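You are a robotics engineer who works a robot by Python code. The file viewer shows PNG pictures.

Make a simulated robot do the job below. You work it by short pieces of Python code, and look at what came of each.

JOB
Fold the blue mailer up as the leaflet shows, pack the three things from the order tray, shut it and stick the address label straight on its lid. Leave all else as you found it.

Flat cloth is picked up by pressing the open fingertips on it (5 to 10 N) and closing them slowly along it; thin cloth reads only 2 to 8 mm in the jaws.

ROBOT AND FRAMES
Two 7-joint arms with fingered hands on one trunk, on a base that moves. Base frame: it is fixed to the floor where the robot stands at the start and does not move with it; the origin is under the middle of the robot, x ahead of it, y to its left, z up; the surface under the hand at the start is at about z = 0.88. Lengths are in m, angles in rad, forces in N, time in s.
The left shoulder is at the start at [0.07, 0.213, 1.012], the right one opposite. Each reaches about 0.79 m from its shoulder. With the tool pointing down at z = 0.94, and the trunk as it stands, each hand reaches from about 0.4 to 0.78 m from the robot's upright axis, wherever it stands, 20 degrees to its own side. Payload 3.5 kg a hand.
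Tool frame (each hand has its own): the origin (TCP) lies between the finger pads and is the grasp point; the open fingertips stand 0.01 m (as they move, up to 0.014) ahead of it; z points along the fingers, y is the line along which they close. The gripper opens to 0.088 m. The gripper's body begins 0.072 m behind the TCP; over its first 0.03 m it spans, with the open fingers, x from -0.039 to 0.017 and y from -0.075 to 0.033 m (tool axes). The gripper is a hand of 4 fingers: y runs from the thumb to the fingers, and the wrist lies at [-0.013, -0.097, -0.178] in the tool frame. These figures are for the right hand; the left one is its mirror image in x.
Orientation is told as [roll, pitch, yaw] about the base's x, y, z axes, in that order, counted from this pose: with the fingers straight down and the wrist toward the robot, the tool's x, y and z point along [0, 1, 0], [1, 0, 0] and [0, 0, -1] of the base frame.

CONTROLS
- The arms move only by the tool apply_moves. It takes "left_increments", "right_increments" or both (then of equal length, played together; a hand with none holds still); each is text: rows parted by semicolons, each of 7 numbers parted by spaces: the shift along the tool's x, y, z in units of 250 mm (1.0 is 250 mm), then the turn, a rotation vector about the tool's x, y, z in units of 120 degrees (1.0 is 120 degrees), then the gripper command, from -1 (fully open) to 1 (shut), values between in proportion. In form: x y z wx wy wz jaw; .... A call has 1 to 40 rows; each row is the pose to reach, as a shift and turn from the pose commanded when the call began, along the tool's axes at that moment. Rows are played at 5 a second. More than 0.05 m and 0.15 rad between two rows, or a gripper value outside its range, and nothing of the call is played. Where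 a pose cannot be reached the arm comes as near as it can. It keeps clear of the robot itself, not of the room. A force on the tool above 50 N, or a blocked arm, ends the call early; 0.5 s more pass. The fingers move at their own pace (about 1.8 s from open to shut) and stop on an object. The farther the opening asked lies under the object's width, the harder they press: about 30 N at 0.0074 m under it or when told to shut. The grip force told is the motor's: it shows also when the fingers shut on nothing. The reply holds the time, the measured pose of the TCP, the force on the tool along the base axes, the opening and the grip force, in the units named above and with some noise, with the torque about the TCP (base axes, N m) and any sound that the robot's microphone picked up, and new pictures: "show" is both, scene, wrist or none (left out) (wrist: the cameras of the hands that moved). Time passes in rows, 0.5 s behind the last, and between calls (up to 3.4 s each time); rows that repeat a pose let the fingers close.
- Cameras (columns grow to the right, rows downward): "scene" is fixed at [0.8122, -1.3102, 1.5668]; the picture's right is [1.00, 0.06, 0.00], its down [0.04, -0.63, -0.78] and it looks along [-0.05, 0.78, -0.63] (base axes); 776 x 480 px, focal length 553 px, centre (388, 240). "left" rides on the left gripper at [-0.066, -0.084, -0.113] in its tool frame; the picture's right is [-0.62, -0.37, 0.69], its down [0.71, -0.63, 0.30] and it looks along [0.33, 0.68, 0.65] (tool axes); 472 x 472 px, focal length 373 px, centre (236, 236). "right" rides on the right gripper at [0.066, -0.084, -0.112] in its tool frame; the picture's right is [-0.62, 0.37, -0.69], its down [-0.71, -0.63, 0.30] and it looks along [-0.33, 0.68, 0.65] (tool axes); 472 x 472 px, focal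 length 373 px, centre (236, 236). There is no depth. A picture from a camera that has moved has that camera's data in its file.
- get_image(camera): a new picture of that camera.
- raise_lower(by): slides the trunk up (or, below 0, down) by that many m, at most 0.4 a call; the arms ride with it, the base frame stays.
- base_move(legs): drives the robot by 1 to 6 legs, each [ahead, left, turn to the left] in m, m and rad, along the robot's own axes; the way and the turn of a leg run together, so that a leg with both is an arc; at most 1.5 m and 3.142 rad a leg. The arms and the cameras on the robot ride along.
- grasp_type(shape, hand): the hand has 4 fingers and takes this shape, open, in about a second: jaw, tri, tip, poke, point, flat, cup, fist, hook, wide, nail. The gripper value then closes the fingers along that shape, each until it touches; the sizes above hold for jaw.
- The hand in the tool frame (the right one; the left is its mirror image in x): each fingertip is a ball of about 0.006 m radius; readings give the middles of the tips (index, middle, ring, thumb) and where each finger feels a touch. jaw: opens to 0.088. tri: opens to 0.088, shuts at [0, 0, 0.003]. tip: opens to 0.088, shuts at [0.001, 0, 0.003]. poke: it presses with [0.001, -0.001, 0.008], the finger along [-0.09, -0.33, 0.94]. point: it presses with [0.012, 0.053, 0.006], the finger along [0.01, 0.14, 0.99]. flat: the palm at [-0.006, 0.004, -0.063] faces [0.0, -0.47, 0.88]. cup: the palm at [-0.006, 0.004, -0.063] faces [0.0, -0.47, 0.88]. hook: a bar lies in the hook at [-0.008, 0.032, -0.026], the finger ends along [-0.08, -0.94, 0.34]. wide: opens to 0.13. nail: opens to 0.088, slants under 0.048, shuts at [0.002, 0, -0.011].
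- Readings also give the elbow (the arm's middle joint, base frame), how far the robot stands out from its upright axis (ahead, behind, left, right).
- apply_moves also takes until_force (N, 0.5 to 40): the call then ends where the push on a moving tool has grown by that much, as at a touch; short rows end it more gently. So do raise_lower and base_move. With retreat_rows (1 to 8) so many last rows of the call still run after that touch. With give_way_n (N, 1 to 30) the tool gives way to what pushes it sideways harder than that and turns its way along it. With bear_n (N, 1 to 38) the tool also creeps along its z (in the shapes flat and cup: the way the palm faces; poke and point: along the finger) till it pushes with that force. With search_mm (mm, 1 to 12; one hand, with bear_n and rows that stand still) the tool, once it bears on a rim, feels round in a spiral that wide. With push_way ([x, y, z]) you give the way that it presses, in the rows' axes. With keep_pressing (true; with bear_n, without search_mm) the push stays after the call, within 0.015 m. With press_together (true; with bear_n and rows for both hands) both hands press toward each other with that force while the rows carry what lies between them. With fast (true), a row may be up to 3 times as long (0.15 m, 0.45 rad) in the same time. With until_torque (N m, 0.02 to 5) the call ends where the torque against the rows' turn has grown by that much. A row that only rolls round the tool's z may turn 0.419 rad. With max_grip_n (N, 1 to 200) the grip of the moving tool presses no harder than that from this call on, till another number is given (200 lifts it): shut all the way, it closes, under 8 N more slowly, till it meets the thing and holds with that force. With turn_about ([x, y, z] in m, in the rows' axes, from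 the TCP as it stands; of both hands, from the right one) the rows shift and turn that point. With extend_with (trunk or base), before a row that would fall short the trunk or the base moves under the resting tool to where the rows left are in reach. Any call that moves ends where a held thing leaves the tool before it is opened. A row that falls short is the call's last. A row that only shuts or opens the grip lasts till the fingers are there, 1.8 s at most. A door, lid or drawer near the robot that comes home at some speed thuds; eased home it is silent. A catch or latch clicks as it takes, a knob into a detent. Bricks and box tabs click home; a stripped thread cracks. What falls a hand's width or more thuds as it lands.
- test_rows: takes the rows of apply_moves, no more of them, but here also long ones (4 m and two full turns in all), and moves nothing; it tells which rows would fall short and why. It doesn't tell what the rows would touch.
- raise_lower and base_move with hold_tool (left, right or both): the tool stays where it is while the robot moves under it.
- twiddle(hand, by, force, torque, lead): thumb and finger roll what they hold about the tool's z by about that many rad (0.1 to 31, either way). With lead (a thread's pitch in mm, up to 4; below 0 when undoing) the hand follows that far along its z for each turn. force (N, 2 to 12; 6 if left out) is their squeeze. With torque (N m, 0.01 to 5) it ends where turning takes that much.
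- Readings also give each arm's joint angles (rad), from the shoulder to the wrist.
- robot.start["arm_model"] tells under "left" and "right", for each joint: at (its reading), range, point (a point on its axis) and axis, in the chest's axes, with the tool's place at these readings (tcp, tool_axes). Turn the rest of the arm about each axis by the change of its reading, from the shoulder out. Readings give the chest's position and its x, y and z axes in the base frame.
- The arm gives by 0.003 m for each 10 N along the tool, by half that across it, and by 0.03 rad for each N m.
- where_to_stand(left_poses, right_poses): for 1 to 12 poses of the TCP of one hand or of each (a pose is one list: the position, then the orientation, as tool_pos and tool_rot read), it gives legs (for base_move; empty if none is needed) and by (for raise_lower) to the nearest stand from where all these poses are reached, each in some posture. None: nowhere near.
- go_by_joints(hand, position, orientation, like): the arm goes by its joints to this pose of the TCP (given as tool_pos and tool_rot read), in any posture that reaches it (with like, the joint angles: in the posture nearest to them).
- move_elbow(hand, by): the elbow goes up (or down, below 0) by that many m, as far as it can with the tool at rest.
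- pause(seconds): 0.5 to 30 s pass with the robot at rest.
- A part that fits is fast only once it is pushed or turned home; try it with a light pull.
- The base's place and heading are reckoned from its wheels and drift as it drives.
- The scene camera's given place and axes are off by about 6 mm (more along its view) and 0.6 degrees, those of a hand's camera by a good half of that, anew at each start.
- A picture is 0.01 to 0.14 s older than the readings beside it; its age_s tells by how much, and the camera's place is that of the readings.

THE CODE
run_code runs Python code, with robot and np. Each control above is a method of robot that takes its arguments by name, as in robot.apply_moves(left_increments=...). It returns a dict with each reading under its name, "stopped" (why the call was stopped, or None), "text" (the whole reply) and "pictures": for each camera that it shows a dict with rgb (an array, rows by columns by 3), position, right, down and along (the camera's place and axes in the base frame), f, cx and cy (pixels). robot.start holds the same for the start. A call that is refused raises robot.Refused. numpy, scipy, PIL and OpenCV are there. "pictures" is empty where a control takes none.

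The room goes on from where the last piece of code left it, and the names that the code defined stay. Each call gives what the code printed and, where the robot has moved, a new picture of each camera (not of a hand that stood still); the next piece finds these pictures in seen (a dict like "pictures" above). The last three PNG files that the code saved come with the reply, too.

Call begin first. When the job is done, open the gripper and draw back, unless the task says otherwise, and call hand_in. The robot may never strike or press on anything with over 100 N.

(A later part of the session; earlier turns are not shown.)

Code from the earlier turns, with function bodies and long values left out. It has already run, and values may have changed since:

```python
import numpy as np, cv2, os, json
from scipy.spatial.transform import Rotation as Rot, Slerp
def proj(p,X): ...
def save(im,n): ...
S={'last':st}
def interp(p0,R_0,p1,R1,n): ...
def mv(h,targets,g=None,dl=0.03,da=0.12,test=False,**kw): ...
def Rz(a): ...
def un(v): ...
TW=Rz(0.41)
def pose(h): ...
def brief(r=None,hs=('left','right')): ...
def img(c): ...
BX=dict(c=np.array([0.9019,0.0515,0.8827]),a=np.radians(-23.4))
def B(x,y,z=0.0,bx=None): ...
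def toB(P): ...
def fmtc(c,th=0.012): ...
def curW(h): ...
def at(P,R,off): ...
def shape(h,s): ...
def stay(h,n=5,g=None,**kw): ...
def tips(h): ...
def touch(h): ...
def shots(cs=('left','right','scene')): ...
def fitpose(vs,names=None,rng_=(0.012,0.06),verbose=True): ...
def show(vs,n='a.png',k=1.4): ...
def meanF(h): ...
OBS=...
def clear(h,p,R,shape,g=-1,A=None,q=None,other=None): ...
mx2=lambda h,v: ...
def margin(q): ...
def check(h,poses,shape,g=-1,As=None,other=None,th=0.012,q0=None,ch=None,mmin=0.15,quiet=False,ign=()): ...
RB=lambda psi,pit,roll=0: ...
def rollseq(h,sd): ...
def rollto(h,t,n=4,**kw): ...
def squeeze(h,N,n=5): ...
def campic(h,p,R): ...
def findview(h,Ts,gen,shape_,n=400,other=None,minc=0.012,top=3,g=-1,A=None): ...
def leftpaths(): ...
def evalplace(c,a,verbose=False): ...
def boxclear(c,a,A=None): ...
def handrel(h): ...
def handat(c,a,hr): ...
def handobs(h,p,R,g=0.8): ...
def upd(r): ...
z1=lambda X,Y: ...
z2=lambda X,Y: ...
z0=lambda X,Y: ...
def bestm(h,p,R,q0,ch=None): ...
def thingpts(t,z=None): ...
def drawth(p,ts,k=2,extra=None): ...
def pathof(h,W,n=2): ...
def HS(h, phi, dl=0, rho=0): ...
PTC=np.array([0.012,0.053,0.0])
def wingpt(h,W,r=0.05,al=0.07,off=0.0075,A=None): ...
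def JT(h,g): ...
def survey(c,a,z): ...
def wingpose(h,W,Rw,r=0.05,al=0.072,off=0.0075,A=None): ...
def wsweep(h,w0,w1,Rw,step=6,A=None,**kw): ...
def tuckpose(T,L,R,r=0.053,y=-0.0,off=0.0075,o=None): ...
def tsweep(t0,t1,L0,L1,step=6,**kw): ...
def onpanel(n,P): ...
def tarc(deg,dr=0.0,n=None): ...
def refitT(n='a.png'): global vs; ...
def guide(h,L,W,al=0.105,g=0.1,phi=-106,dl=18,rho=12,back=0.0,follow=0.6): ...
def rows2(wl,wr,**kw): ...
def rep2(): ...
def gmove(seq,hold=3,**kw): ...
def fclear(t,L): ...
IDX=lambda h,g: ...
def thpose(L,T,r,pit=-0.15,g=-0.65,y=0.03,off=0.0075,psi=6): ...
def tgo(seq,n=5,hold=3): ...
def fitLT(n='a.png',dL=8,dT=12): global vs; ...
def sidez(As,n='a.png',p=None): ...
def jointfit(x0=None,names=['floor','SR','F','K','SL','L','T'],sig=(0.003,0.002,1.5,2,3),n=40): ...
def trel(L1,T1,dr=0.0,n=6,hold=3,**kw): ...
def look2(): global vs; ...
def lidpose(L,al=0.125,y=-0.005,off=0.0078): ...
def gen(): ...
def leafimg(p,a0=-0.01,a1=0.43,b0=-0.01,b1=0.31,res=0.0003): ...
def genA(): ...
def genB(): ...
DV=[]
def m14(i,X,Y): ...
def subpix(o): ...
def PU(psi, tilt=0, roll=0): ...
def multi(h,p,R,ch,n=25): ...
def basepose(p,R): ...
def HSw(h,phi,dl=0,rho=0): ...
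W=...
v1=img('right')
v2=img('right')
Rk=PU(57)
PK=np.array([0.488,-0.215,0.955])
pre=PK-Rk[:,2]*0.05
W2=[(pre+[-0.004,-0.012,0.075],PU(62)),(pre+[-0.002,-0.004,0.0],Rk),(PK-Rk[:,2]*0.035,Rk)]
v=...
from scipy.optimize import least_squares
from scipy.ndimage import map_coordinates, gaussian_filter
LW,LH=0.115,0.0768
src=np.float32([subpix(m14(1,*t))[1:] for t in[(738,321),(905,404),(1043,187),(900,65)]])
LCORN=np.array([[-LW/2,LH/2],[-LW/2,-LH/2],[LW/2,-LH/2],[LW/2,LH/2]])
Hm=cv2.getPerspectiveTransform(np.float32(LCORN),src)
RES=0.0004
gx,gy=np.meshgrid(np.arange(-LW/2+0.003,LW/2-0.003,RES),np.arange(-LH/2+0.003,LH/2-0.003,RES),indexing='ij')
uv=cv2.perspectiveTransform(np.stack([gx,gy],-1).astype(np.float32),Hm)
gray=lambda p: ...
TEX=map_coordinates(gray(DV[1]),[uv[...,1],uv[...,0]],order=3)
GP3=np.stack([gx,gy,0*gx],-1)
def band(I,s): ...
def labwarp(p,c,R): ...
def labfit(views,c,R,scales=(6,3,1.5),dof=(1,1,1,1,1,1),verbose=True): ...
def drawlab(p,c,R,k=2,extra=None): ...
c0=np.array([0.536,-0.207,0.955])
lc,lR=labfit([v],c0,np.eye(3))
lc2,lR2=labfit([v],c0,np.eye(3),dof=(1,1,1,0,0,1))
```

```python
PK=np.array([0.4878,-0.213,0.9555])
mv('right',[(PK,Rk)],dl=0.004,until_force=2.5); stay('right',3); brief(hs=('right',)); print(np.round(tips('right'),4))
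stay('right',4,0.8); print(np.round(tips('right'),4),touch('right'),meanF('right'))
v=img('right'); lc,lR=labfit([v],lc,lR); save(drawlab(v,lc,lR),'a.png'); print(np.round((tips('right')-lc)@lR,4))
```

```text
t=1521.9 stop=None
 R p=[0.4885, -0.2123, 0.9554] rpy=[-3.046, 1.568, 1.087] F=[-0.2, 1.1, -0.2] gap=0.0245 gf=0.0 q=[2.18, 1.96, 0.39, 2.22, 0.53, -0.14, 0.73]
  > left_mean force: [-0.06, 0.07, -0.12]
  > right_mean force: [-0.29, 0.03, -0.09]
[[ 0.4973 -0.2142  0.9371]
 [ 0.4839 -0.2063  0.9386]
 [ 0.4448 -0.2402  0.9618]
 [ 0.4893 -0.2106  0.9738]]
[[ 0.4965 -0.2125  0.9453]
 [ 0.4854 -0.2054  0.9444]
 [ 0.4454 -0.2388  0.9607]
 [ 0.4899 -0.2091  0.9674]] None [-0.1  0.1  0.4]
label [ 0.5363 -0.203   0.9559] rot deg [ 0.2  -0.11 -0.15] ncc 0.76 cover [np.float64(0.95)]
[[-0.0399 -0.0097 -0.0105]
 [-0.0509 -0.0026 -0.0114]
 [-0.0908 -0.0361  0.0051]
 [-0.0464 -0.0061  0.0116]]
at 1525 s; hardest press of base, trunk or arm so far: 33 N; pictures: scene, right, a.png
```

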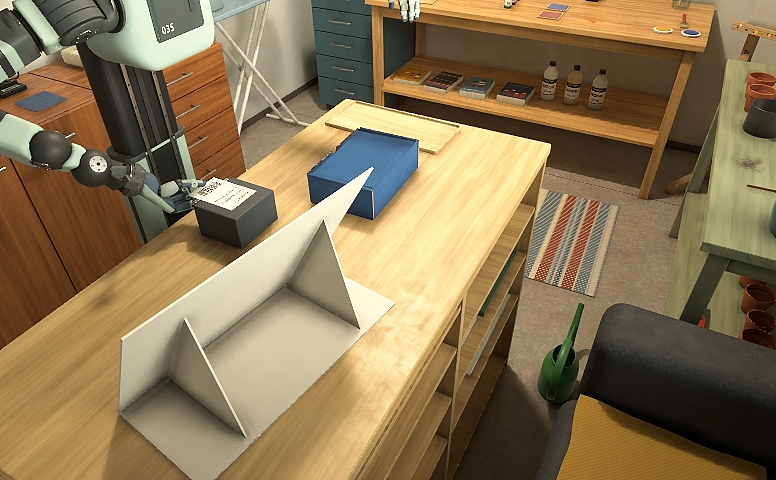

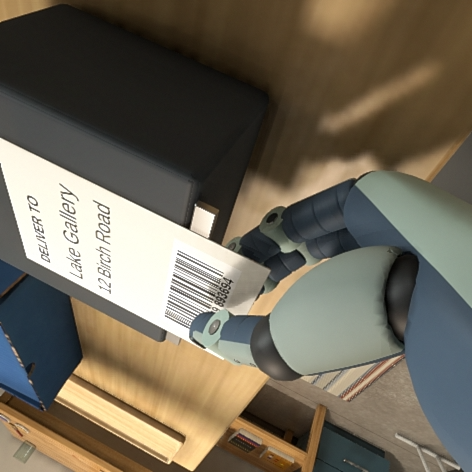

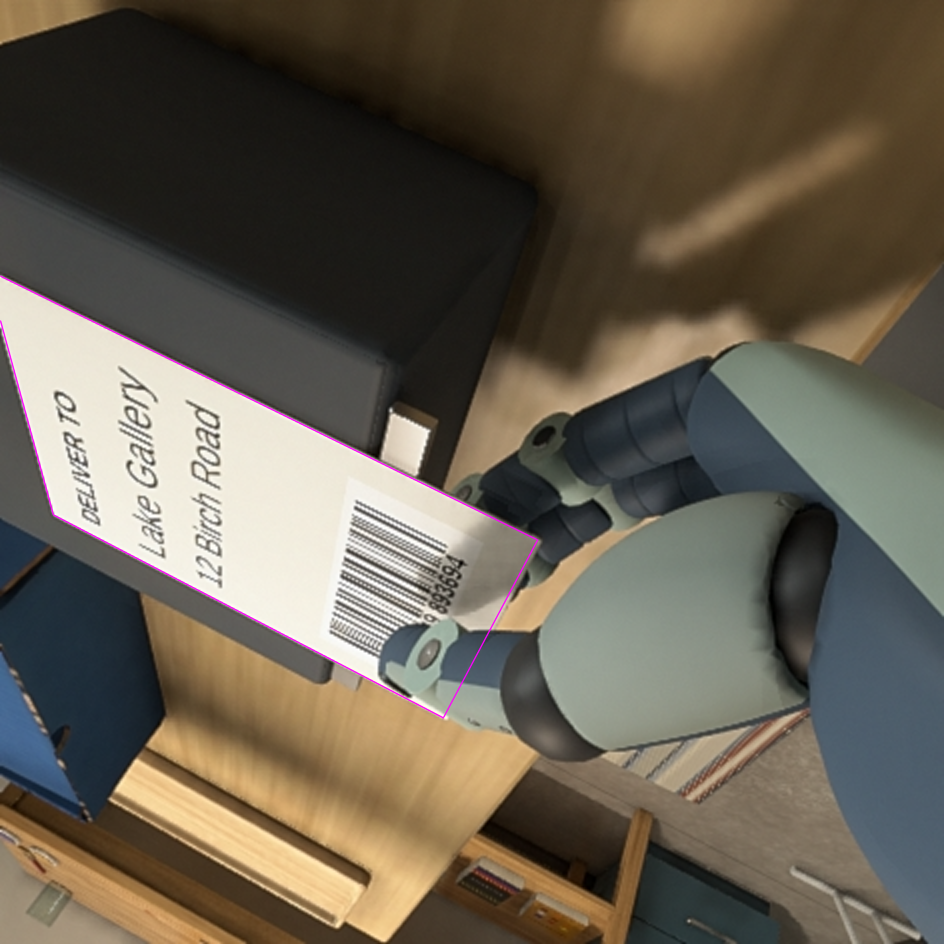

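```python
p,R=pose('right'); mv('right',[(p+[-0.0012,0,0.0002],Rk)]); 
stay('right',6,1.0,max_grip_n=12); brief(hs=('right',))
v=img('right'); lc1,lR1=labfit([v],lc,lR); save(drawlab(v,lc1,lR1),'a.png'); print(np.round((tips('right')-lc1)@lR1,4))
```

```text
t=1529.8 stop=None
 R p=[0.4854, -0.2121, 0.9561] rpy=[1.424, 1.563, -0.719] F=[0.2, 1.2, 0.0] gap=0.0000 gf=11.8 q=[2.17, 1.96, 0.4, 2.22, 0.53, -0.13, 0.72]
  > left_mean force: [-0.03, 0.02, 0.01]
  > right_mean force: [-0.31, 0.17, 0.15]
  > right_touch: [[0.0074, 0.0001, 0.0034], [-0.0083, 0.0009, 0.0025], -, [-0.0001, -0.0003, 0.0021]]
label [ 0.5359 -0.2052  0.9617] rot deg [ 2.36 -6.35 -0.95] ncc 0.83 cover [np.float64(0.89)]
[[-0.0427 -0.0094 -0.0044]
 [-0.0573 -0.0015 -0.0052]
 [-0.096  -0.0423  0.0119]
 [-0.0496 -0.0062  0.0047]]
at 1531 s; hardest press of base, trunk or arm so far: 33 N; pictures: scene, right, a.png
```

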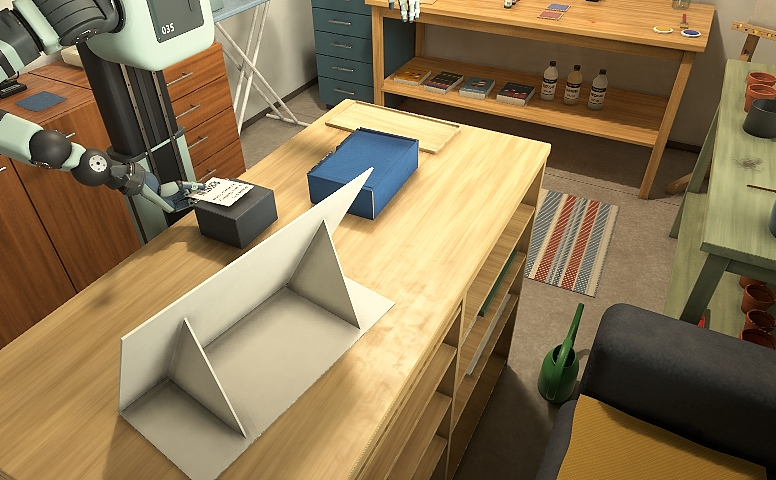

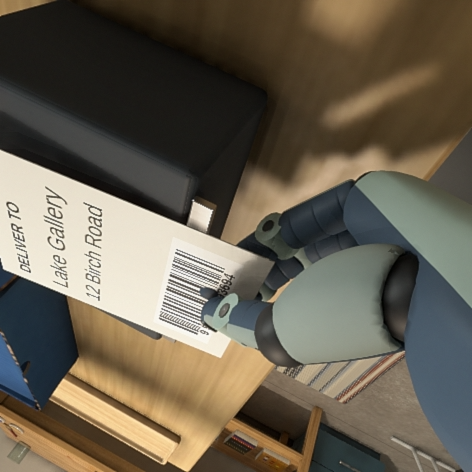

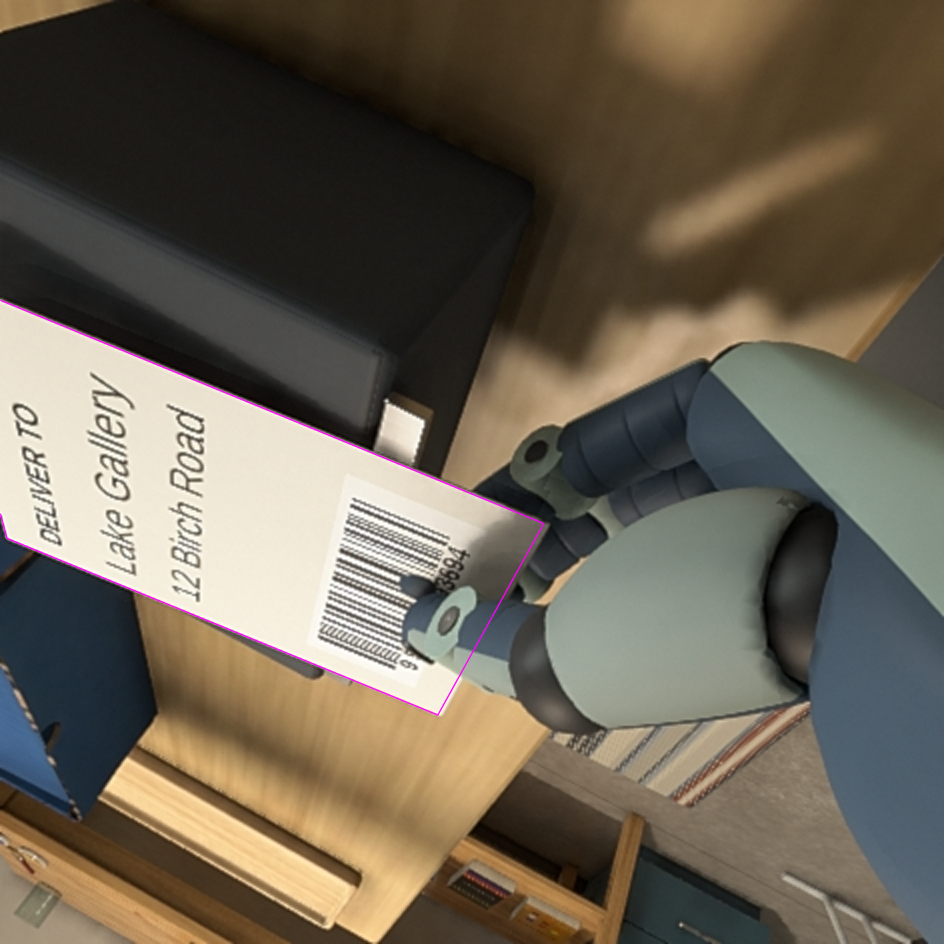

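```python
def inhand(c,R):
    p,Rh=pose('right'); return Rh.T@(c-p),Rh.T@R
def fromhand(ih,p=None,Rh=None):
    if p is None: p,Rh=pose('right')
    return p+Rh@ih[0],Rh@ih[1]
IH=inhand(lc1,lR1)
for i in range(2):
    upd(robot.pause(seconds=5)); v=img('right'); c_,R_=labfit([v],*fromhand(IH),scales=(3,1.5)); IH=inhand(c_,R_)
    print(np.round((tips('right')[[0,1,3]]-c_)@R_,4).tolist(),touch('right'))
save(drawlab(v,c_,R_),'a.png')
```

```text
label [ 0.5352 -0.2041  0.9615] rot deg [ 3.19 -5.44  0.88] ncc 0.83 cover [np.float64(0.91)]
[[-0.0425, -0.01, -0.0049], [-0.0565, -0.001, -0.006], [-0.0501, -0.0051, 0.0033]] right_touch: [[0.0062, 0.0006, 0.003], [-0.0078, 0.0, 0.0022], -, [0.0005, -0.0003, 0.0017]]
label [ 0.535  -0.2039  0.962 ] rot deg [ 2.9  -6.03  0.89] ncc 0.83 cover [np.float64(0.9)]
[[-0.0424, -0.0101, -0.005], [-0.0564, -0.0011, -0.0059], [-0.05, -0.0052, 0.0032]] right_touch: [[0.0058, -0.0001, 0.0032], [-0.0079, 0.0012, 0.0022], -, [-0.0011, 0.0003, 0.0025]]
at 1546 s; hardest press of base, trunk or arm so far: 33 N; pictures: scene, a.png
```

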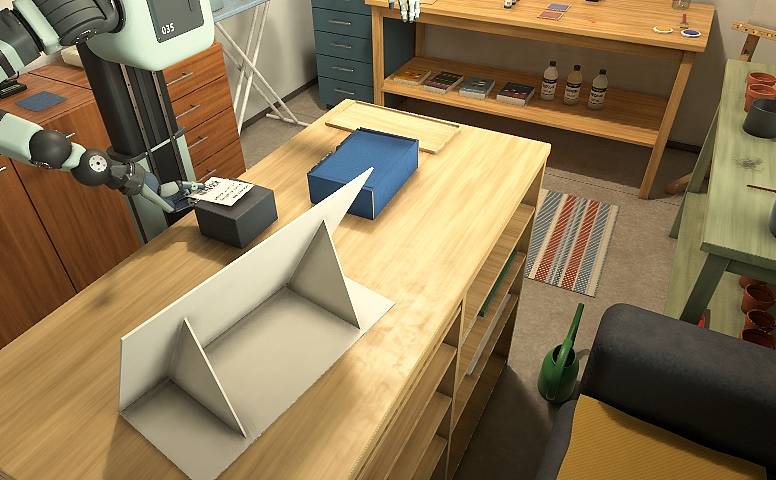

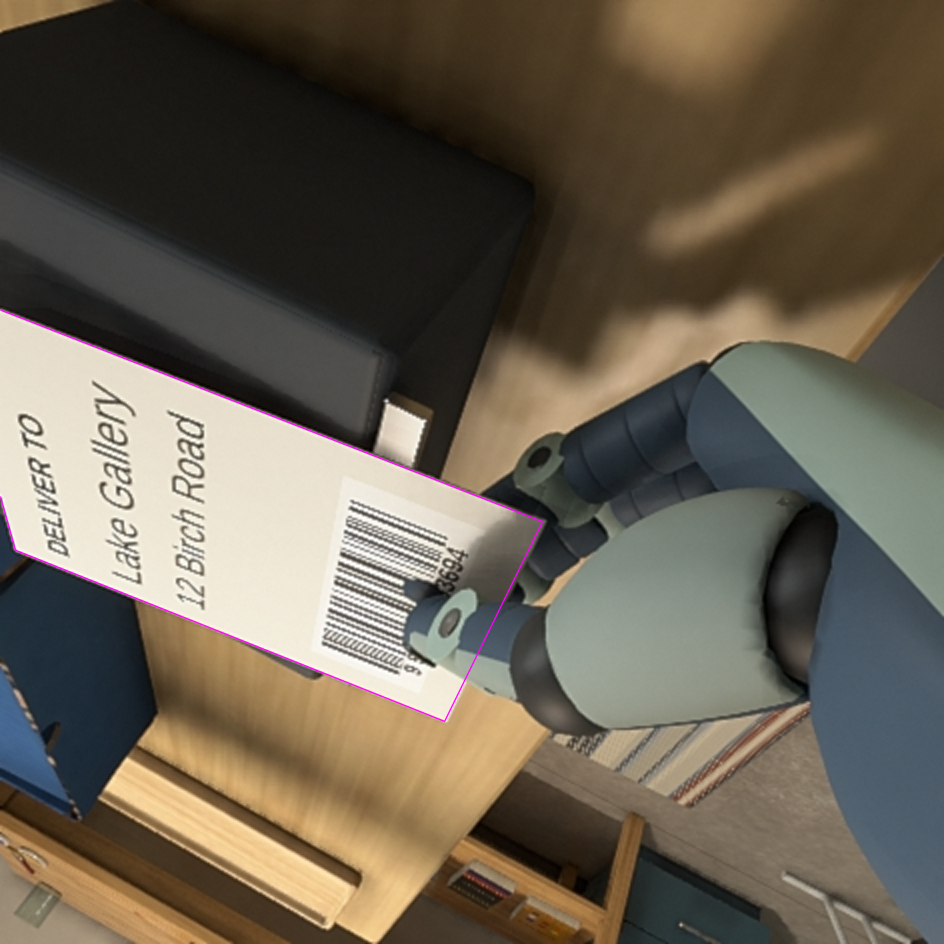

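```python
ZL=0.0757
def labtarget(tau,hgt=0.0,dx=0.0,dy=0.0,dyaw=0.0):
    Rl=Rz(BX['a']+np.radians(dyaw))@Rot.from_rotvec([0,np.radians(tau),0]).as_matrix()
    far=B(LW/2+dx,-0.019+dy,ZL+0.001+hgt); return far-Rl[:,0]*LW/2,Rl
def handfor(c,R): Rh=R@IH[1].T; return c-Rh@IH[0],Rh
for tau in(12,14,16,18):
    t=handfor(*labtarget(tau)); print(tau,np.round(toB(t[0]),4),fmtc(clear('right',t[0],t[1],'jaw',1),0.015))
p,R=pose('right'); OBS.pop('lab',None)
tp=handfor(*labtarget(15,0.03))
W=[(p+[-0.003,0,0.03],R),(p+[0.0,0,0.075],R),(np.array([0.58,-0.12,1.05]),interp(p,R,*tp,2)[0][1]),(tp[0]+[0,0,0.02],tp[1]),tp]
print(check('right',pathof('right',W,3)+[handfor(*labtarget(15))],'jaw',g=1,other=curW('left'),th=0.015,mmin=0.2))
```

```text
12 [-0.0478 -0.0264  0.0988] index/L:-3 index/F:-1 mid/F:-1 index/T:-0 mid/L:1 mid/T:1 palm/F:9 palm/L:13 palm/T:13
14 [-0.047  -0.0264  0.1025] index/L:1 index/F:4 mid/F:4 index/T:4 mid/L:5 mid/T:5 palm/F:14
16 [-0.046  -0.0264  0.1061] index/L:6 index/F:8 index/T:8 mid/F:8 mid/L:10 mid/T:10
18 [-0.0449 -0.0264  0.1097] index/L:10 index/F:13 index/T:13 mid/F:13 mid/L:14 mid/T:14
0 ok   [2.0, 1.9, 0.5, 2.3, 0.5, -0.1, 0.8] m0.26 arm/disp 147 index/disp:8
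1 ok   [1.9, 1.9, 0.6, 2.3, 0.4, -0.2, 0.8] m0.23 arm/disp 154 index/disp:13
2 ok   [1.8, 1.9, 0.7, 2.3, 0.4, -0.2, 0.8] m0.21 arm/disp 161 
3 BAD  [1.8, 1.9, 0.8, 2.3, 0.5, -0.2, 0.9] m0.17 arm/disp 170 
4 BAD  [1.8, 1.9, 0.9, 2.4, 0.5, -0.2, 0.9] m0.14 arm/disp 180 
5 BAD  [1.7, 1.9, 1.0, 2.4, 0.6, -0.2, 1.0] m0.11 arm/disp 190 
6 BAD  [1.8, 1.7, 1.0, 2.4, 0.5, -0.1, 1.2] m0.12 arm/disp 174 
7 BAD  [1.8, 1.5, 1.0, 2.3, 0.5, -0.0, 1.4] m0.16 arm/disp 168 
8 ok   [1.8, 1.3, 1.1, 2.3, 0.5, -0.0, 1.5] m0.25 arm/disp 174 
9 ok   [1.8, 1.0, 1.1, 2.1, 0.5, -0.0, 1.7] m0.37 arm/disp 175 
10 ok   [1.7, 0.8, 1.2, 2.0, 0.5, -0.1, 1.8] m0.54 arm/disp 176 
11 ok   [1.7, 0.6, 1.2, 1.8, 0.6, -0.1, 1.9] m0.75 arm/disp 179 
12 ok   [1.7, 0.6, 1.2, 1.8, 0.6, -0.1, 1.9] m0.76 arm/disp 173 
13 ok   [1.6, 0.6, 1.2, 1.7, 0.6, -0.1, 1.9] m0.77 arm/disp 166 
14 ok   [1.6, 0.6, 1.2, 1.7, 0.6, -0.1, 1.9] m0.78 arm/disp 160 
15 ok   [1.6, 0.6, 1.2, 1.7, 0.5, -0.1, 1.8] m0.82 arm/disp 130 index/L:4 index/F:6 index/T:6 mid/F:6 mid/L:7 mid/T:7
False
at 1546 s; hardest press of base, trunk or arm so far: 33 N; pictures: none, as the robot has not moved
```

```python
p,R=pose('right'); R2=Rz(0.33)@R
tp=handfor(*labtarget(16,0.03))
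W=[(p+[-0.004,0,0.018],R),(p+[-0.004,-0.005,0.04],Rz(0.15)@R),(p+[0.0,-0.005,0.062],R2),(np.array([0.57,-0.19,1.025]),R2),(np.array([0.63,-0.08,1.035]),interp(p,R2,*tp,2)[0][1]),(tp[0]+[0,0,0.012],tp[1]),tp]
ok=check('right',pathof('right',W,2),'jaw',g=1,other=curW('left'),th=0.015,mmin=0.2); print(ok)
if ok:
    mv('right',W[:3],dl=0.006,da=0.04); brief(hs=('right',))
    v=img('right'); c_,R_=labfit([v],*fromhand(IH),scales=(6,3,1.5)); IH=inhand(c_,R_); print(np.round((tips('right')[[0,1,3]]-c_)@R_,4).tolist()); save(drawlab(v,c_,R_),'a.png')
```

```text
0 ok   [2.0, 1.9, 0.5, 2.3, 0.5, -0.1, 0.8] m0.26 arm/disp 147 index/disp:8
1 ok   [1.9, 1.9, 0.6, 2.3, 0.4, -0.2, 0.8] m0.23 arm/disp 154 index/disp:14
2 ok   [1.8, 1.9, 0.7, 2.3, 0.5, -0.2, 0.8] m0.25 arm/disp 159 
3 ok   [1.8, 1.8, 0.8, 2.2, 0.6, -0.3, 0.8] m0.28 arm/disp 164 
4 ok   [1.8, 1.8, 0.9, 2.2, 0.6, -0.4, 0.8] m0.31 arm/disp 168 
5 ok   [1.8, 1.7, 1.0, 2.2, 0.7, -0.5, 0.7] m0.35 arm/disp 172 
6 ok   [1.8, 1.6, 1.0, 2.1, 0.6, -0.5, 0.8] m0.43 arm/disp 157 
7 ok   [1.8, 1.4, 1.0, 2.0, 0.5, -0.5, 0.9] m0.54 arm/disp 150 
8 ok   [1.8, 1.2, 1.0, 2.0, 0.4, -0.3, 1.2] m0.51 arm/disp 145 
9 ok   [1.8, 1.0, 1.1, 2.0, 0.4, -0.2, 1.5] m0.54 arm/disp 158 
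10 ok   [1.7, 0.8, 1.1, 1.9, 0.5, -0.2, 1.7] m0.63 arm/disp 165 
11 ok   [1.7, 0.6, 1.2, 1.7, 0.6, -0.2, 1.9] m0.77 arm/disp 174 
12 ok   [1.7, 0.6, 1.2, 1.7, 0.6, -0.1, 1.9] m0.78 arm/disp 168 
13 ok   [1.6, 0.6, 1.2, 1.7, 0.6, -0.1, 1.9] m0.79 arm/disp 162 
True
t=1551.4 stop=None
 R p=[0.4869, -0.2193, 1.0184] rpy=[2.499, 1.567, 0.687] F=[-0.4, 0.0, -0.2] gap=0.0000 gf=11.9 q=[2.12, 1.79, 0.72, 2.15, 0.8, -0.48, 0.7]
  > right_touch: [[0.0089, 0.0003, 0.0026], [-0.0078, 0.0019, 0.0014], -, [0.0, 0.0011, 0.0018]]
label [ 0.5296 -0.1966  1.0234] rot deg [ 2.56 -6.79 17.9 ] ncc 0.79 cover [np.float64(0.89)]
[[-0.0404, -0.0107, -0.0037], [-0.0546, -0.0023, -0.0044], [-0.0478, -0.0064, 0.0045]]
at 1552 s; hardest press of base, trunk or arm so far: 33 N; pictures: scene, right, a.png
```

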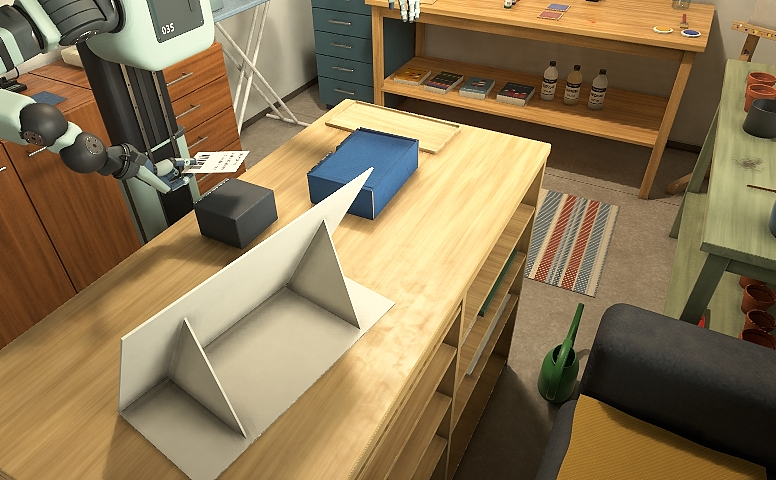

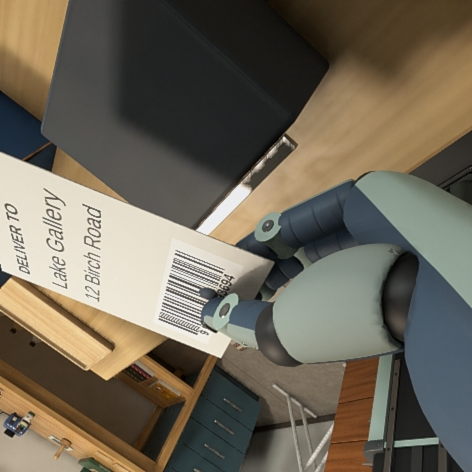

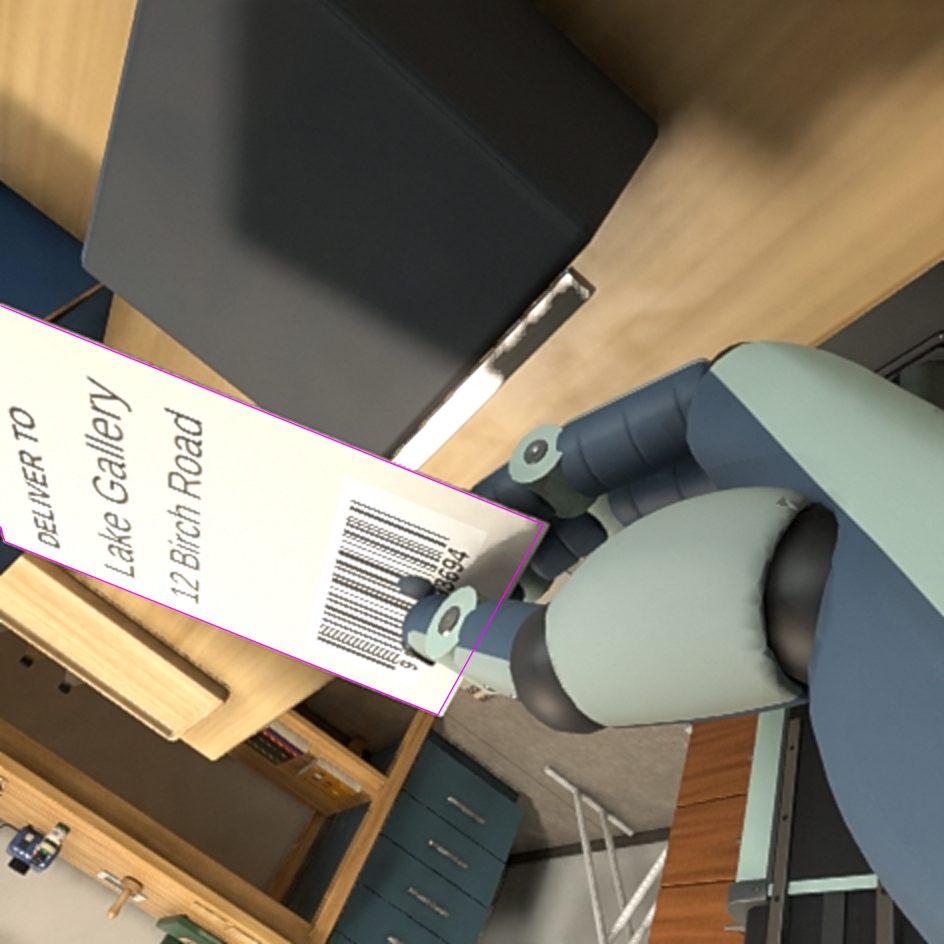

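```python
tp=handfor(*labtarget(16,0.03))
mv('right',W[3:5]+[(tp[0]+[0,0,0.012],tp[1]),tp],dl=0.012,da=0.06); stay('right',2); brief(hs=('right',))
vR=img('right'); c_,R_=labfit([vR],*fromhand(IH),scales=(6,3,1.5)); IH=inhand(c_,R_)
shape('left','point')
Rpl=RB(-65,0.0); lp=at(B(0.05,-0.019,0.14),Rpl,mx2('left',PTC))
WLp=[(lp[0]+[0,0.06,0.06],Rpl),lp]
ok=check('left',pathof('left',WLp,3),'point',other=curW('right'),th=0.04); print(ok)
if ok: mv('left',WLp,dl=0.02); stay('left',2)
vs=shots(); fitpose(vs[:2],['floor','SR','F','K','SL','L'],rng_=(0.004,0.02)); show(vs,'b.png')
save(np.hstack([drawlab(p,c_,R_,k=1.8,extra=[labtarget(0)+((0,255,0),)]) for p in vs[:2]]),'a.png')
```

```text
t=1562.5 stop=None
 R p=[0.6781, 0.0277, 1.015] rpy=[-0.896, 1.178, -2.986] F=[-0.8, -0.4, 0.1] gap=0.0000 gf=11.6 q=[1.81, 0.51, 0.95, 1.72, 0.31, -0.22, 1.98]
  > left_mean force: [0.03, -0.24, 0.05]
  > right_mean force: [0.25, -0.12, -0.02]
  > right_touch: [[0.0068, 0.0012, 0.0025], [-0.0067, 0.0006, 0.0028], -, [0.0004, -0.0003, 0.0039]]
label [0.7248 0.0377 0.9994] rot deg [ 1.57 18.41  2.52] ncc 0.82 cover [np.float64(0.95)]
0 ok   [2.5, 0.6, 0.4, 1.6, 0.2, -0.6, -1.2] m0.46 arm/table 380 
1 ok   [2.3, 0.5, 0.5, 1.5, 0.1, -0.6, -1.2] m0.67 arm/tray 365 
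2 ok   [2.1, 0.4, 0.6, 1.3, 0.1, -0.6, -1.3] m0.78 arm/tray 327 
3 ok   [2.0, 0.4, 0.6, 1.3, 0.1, -0.6, -1.3] m0.75 arm/tray 308 
4 ok   [2.0, 0.3, 0.6, 1.3, 0.1, -0.5, -1.3] m0.72 arm/tray 290 
5 ok   [1.9, 0.3, 0.6, 1.2, 0.1, -0.5, -1.3] m0.68 arm/tray 274 
True
box [0.7216 0.0534 0.88  ] a=2.63 score 222
at 1572 s; hardest press of base, trunk or arm so far: 33 N; pictures: scene, right, left, b.png, a.png
```

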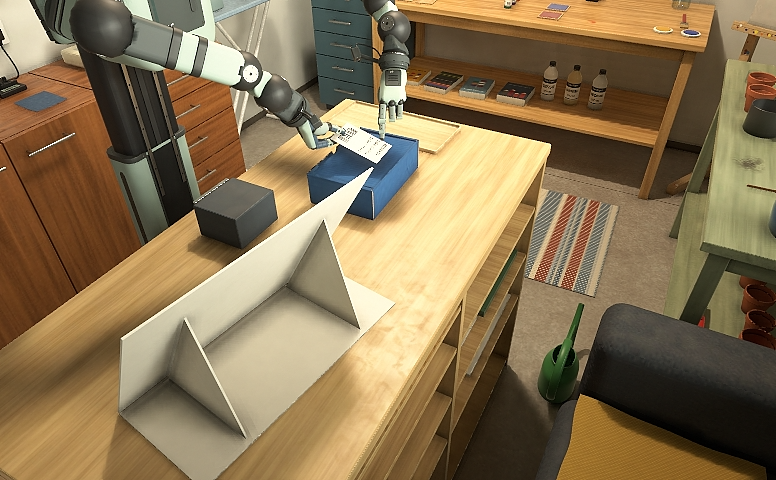

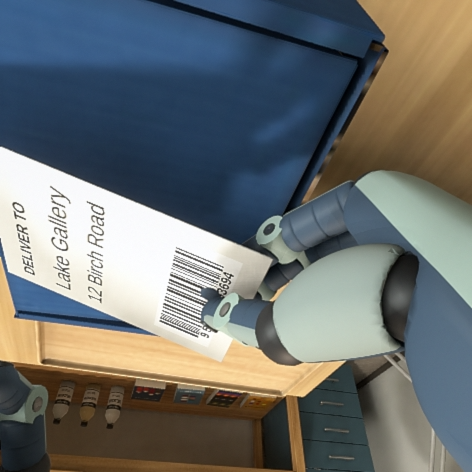

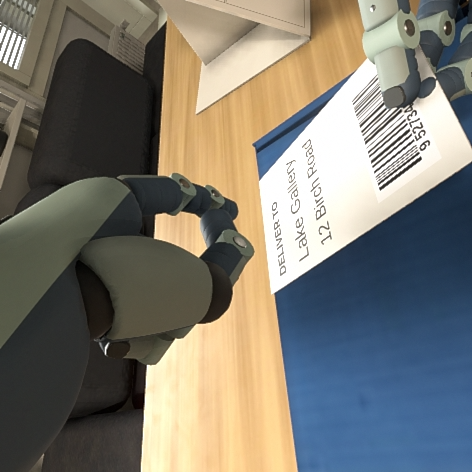

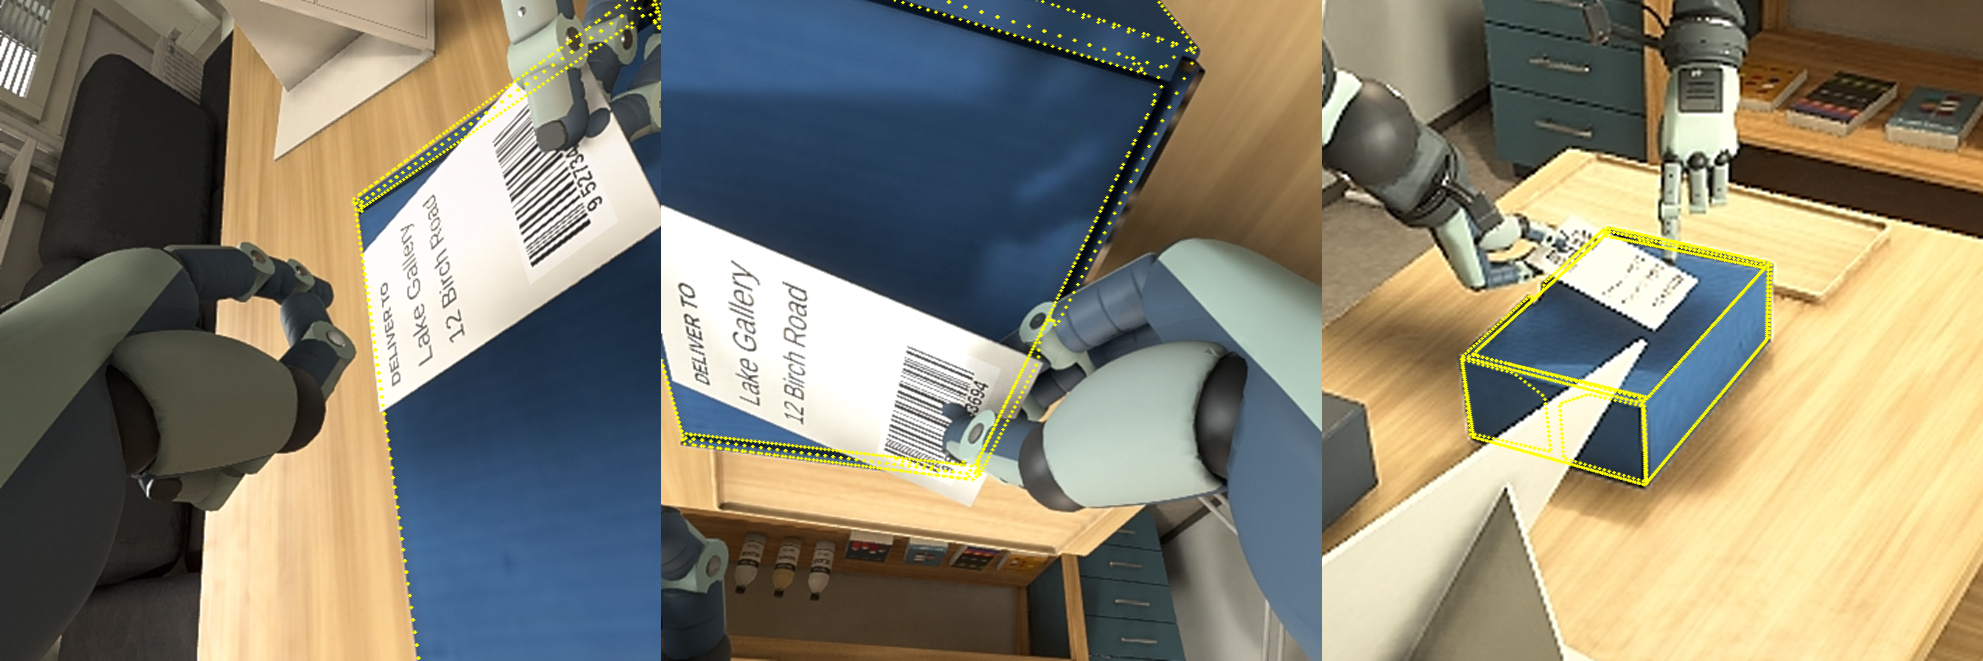

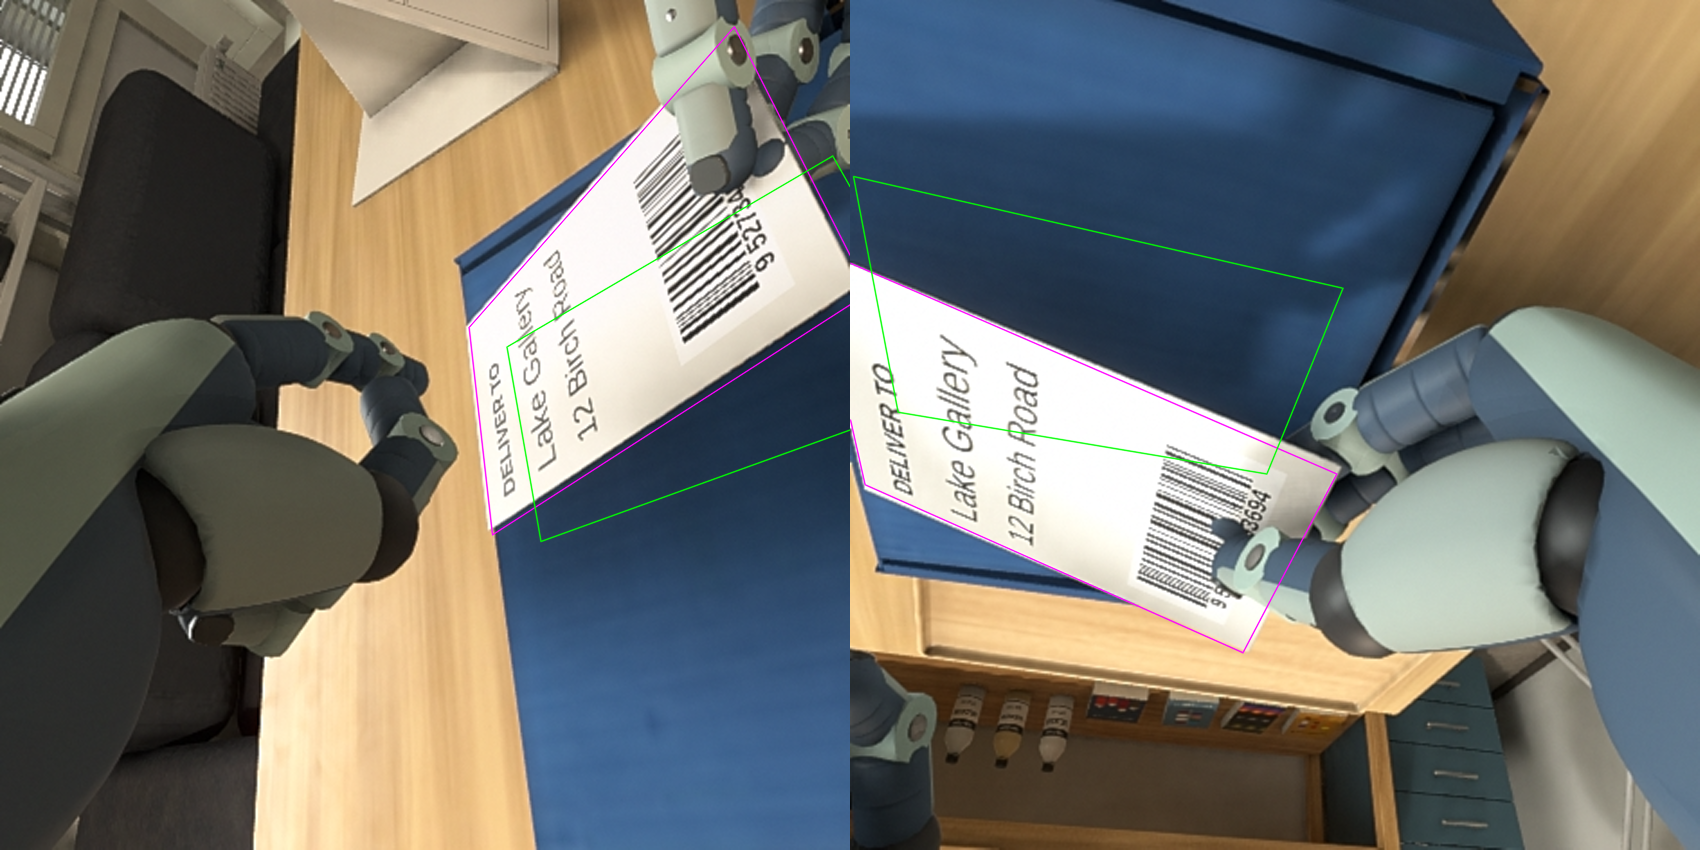

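```python
def edgeline(p,P0,P1,w=0.004,n=40,sign=0,z=None):
    # find the strongest edge near a 3D horizontal line; returns points on it (same height)
    P0=np.array(P0,float); P1=np.array(P1,float); d=un(P1-P0); nrm=un(np.cross([0,0,1.],d)); ts=np.linspace(0,1,n); ss=np.arange(-w,w+1e-9,0.0001); out=[]
    for t in ts:
        Ps=P0+(P1-P0)*t+ss[:,None]*nrm; prof=0; okk=True
        for dd in(-0.001,0,0.001):
            uv=proj(p,Ps+d*dd)
            if uv.min()<2 or uv[:,0].max()>p['rgb'].shape[1]-3 or uv[:,1].max()>p['rgb'].shape[0]-3: okk=False; break
            prof=prof+map_coordinates(p.setdefault('gray',gray(p)),[uv[:,1],uv[:,0]],order=1)
        if not okk: continue
        g=np.gradient(gaussian_filter(prof,3)); g=np.abs(g) if sign==0 else g*sign; i=g.argmax(); out.append(Ps[i])
    out=np.array(out); Q=np.array([toB(q) for q in out]); db=Rz(-BX['a'])@d; ax=0 if abs(db[0])>abs(db[1]) else 1; m=np.ones(len(Q),bool)
    for it in range(6):
        k=np.polyfit(Q[m,ax],Q[m,1-ax],1); r=Q[:,1-ax]-np.polyval(k,Q[:,ax]); m=np.abs(r)<max(0.0003,1.8*np.median(np.abs(r))*1.48)
    ang=np.degrees(np.arctan(k[0]))*(1 if ax==0 else -1); mid=Q[m,ax].mean()
    return '%s=%.4f at %.3f, ang %.2f (abs %.2f) n=%d/%d rms %.2fmm'%('yx'[ax],np.polyval(k,mid),mid,ang,ang+np.degrees(BX['a']),m.sum(),len(m),r[m].std()*1000)
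vL,vR=vs[0],vs[1]
print('L back',edgeline(vL,B(0.078,-0.10,0.0765),B(0.078,0.10,0.0765)))
print('L right outer',edgeline(vL,B(0.03,-0.118,0.078),B(0.07,-0.118,0.078)))
print('R lid right',edgeline(vR,B(-0.065,-0.106,0.075),B(0.03,-0.106,0.0765),w=0.003,sign=1))
print('R lid front',edgeline(vR,B(-0.074,-0.10,0.0745),B(-0.074,-0.055,0.0745),w=0.004,sign=-1))
print('R left outer',edgeline(vR,B(-0.0,0.118,0.078),B(0.07,0.118,0.078),w=0.008))
for vv in([vL],[vR],[vL,vR]):
    a,b=labfit(vv,c_,R_); Rb_=Rz(-BX['a'])@b
    print('   box frame: far L',np.round(toB(a+b@[LW/2,LH/2,0]),4),'far R',np.round(toB(a+b@[LW/2,-LH/2,0]),4),'near',np.round(toB(a+b@[-LW/2,0,0]),4),'far edge yaw %.2f'%np.degrees(np.arctan2(-Rb_[0,1],Rb_[1,1])))
```

```text
L back x=0.0756 at 0.007, ang -0.35 (abs 2.28) n=29/40 rms 0.31mm
L right outer y=-0.1147 at 0.049, ang 1.28 (abs 3.91) n=37/40 rms 0.23mm
R lid right y=-0.1067 at -0.037, ang 0.07 (abs 2.70) n=24/24 rms 0.05mm
R lid front x=-0.0747 at -0.078, ang -0.40 (abs 2.23) n=40/40 rms 0.07mm
R left outer y=0.1160 at 0.035, ang -0.37 (abs 2.26) n=40/40 rms 0.23mm
label [0.7263 0.0354 0.9984] rot deg [ 2.16 17.79  3.15] ncc 0.92 cover [np.float64(0.94)]
   box frame: far L [0.0587 0.0207 0.1022] far R [ 0.0585 -0.056   0.0994] near [-0.0509 -0.0186  0.1359] far edge yaw -0.13
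label [0.7245 0.0369 0.9997] rot deg [ 2.4  17.82  3.28] ncc 0.85 cover [np.float64(0.94)]
   box frame: far L [0.057  0.0225 0.1037] far R [ 0.0569 -0.0543  0.1006] near [-0.0526 -0.0172  0.1373] far edge yaw -0.08
label [0.725  0.0364 1.    ] rot deg [ 2.42 17.79  3.21] ncc 0.81 cover [np.float64(0.95), np.float64(0.94)]
   box frame: far L [0.0574 0.0219 0.1039] far R [ 0.0572 -0.0549  0.1009] near [-0.0522 -0.0176  0.1375] far edge yaw -0.15
at 1572 s; hardest press of base, trunk or arm so far: 33 N; pictures: none, as the robot has not moved
```

```python
BX['a']=np.radians(2.3)
def meas():
    global vL,vR,c_,R_,IH
    vL,vR=img('left'),img('right'); c_,R_=labfit([vL,vR],*fromhand(IH),scales=(4,2,1.5)); IH=inhand(c_,R_); Rb_=Rz(-BX['a'])@R_
    print('   far L',np.round(toB(c_+R_@[LW/2,LH/2,0]),4),'far R',np.round(toB(c_+R_@[LW/2,-LH/2,0]),4),'near',np.round(toB(c_+R_@[-LW/2,0,0]),4),'far edge yaw %.2f'%np.degrees(np.arctan2(-Rb_[0,1],Rb_[1,1])))
    save(np.hstack([drawlab(p,c_,R_,k=1.8,extra=[labtarget(0)+((0,255,0),)]) for p in (vL,vR)]),'a.png')
c_,R_=labfit([vL,vR],c_,R_); IH=inhand(c_,R_)
tp=handfor(*labtarget(16.5,0.007)); mv('right',[tp],dl=0.004,da=0.02); stay('right',3); print(touch('right'))
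lp=at(B(0.05,-0.019,0.115),Rpl,mx2('left',PTC))
if check('left',[lp],'point',other=curW('right'),th=0.04): mv('left',[lp],dl=0.01); stay('left',2)
meas()
```

```text
label [0.725  0.0364 1.    ] rot deg [ 2.42 17.79  3.21] ncc 0.81 cover [np.float64(0.95), np.float64(0.94)]
right_touch: [[0.0067, -0.0003, 0.0037], [-0.008, 0.0009, 0.0027], -, [-0.0012, 0.0005, 0.0031]]
0 ok   [1.9, 0.2, 0.5, 1.2, -0.0, -0.5, -1.2] m0.61 arm/tray 250 index/L:31 index/K:38
label [0.7232 0.0347 0.9816] rot deg [-0.39 16.77  2.05] ncc 0.74 cover [np.float64(0.94), np.float64(0.92)]
   far L [0.056  0.0194 0.0848] far R [ 0.0558 -0.0574  0.0853] near [-0.0542 -0.0185  0.1182] far edge yaw -0.13
at 1576 s; hardest press of base, trunk or arm so far: 33 N; pictures: scene, right, left, a.png
```

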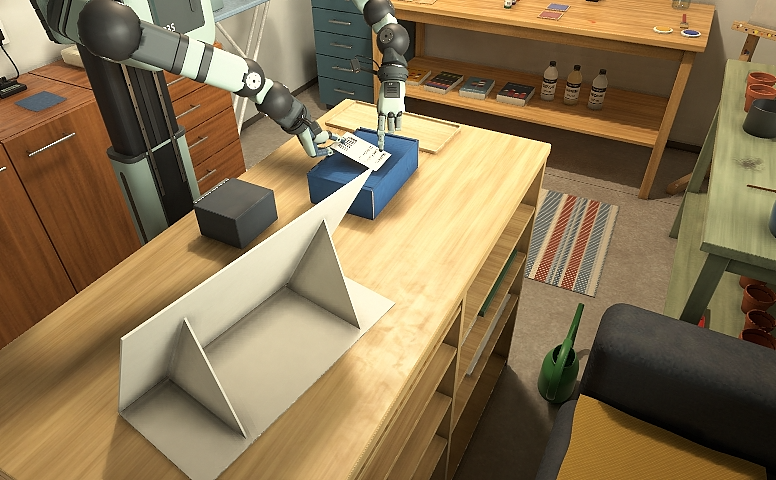

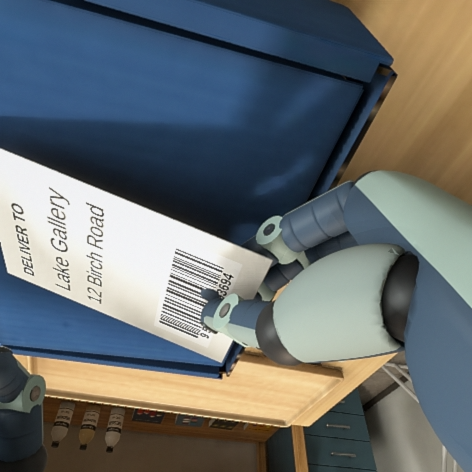

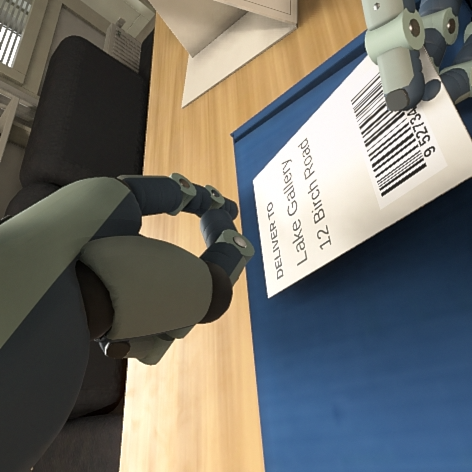

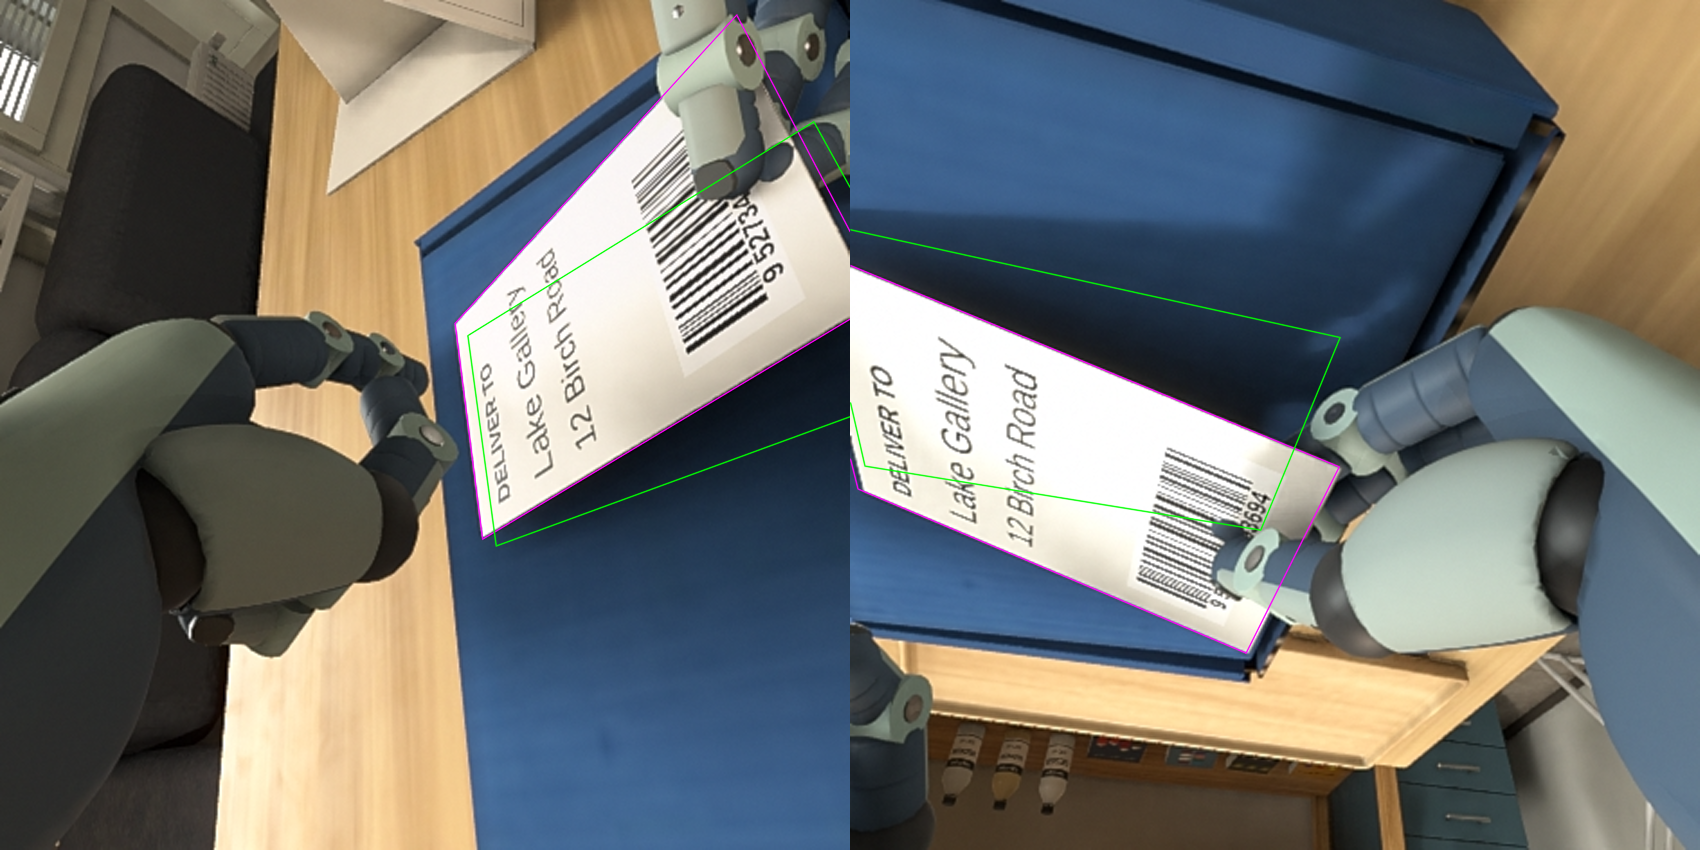

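```python
print('L back',edgeline(vL,B(0.078,-0.10,0.0765),B(0.078,0.07,0.0765)))
print('R lid right',edgeline(vR,B(-0.065,-0.106,0.075),B(0.03,-0.106,0.0765),w=0.003,sign=1))
IH0=IH
tp=handfor(*labtarget(16.5,-0.0005,dx=-0.0005)); mv('right',[tp],dl=0.0015,da=0.02,until_force=2); print(S['last']['stopped']); stay('right',3); print(touch('right'),meanF('right'))
meas(); print('in-hand change deg',np.round(np.degrees(Rot.from_matrix(IH0[1].T@IH[1]).as_rotvec()),2))
```

```text
L back x=0.0762 at -0.013, ang -0.16 (abs 2.14) n=35/40 rms 0.08mm
R lid right y=-0.1056 at -0.027, ang 0.25 (abs 2.55) n=32/32 rms 0.05mm
None
right_touch: [[0.0068, 0.0001, 0.0036], [-0.0085, 0.001, 0.0031], -, [-0.0006, -0.0002, 0.0029]] [ 0.4 -0.  -0.2]
label [0.7252 0.0348 0.9732] rot deg [-0.12 16.36  2.71] ncc 0.84 cover [np.float64(0.95), np.float64(0.92)]
   far L [0.0578 0.0201 0.0769] far R [ 0.0583 -0.0567  0.0771] near [-0.0523 -0.0191  0.1094] far edge yaw 0.44
in-hand change deg [ 0.06 -0.11 -0.01]
at 1579 s; hardest press of base, trunk or arm so far: 33 N; pictures: scene, right, a.png
```

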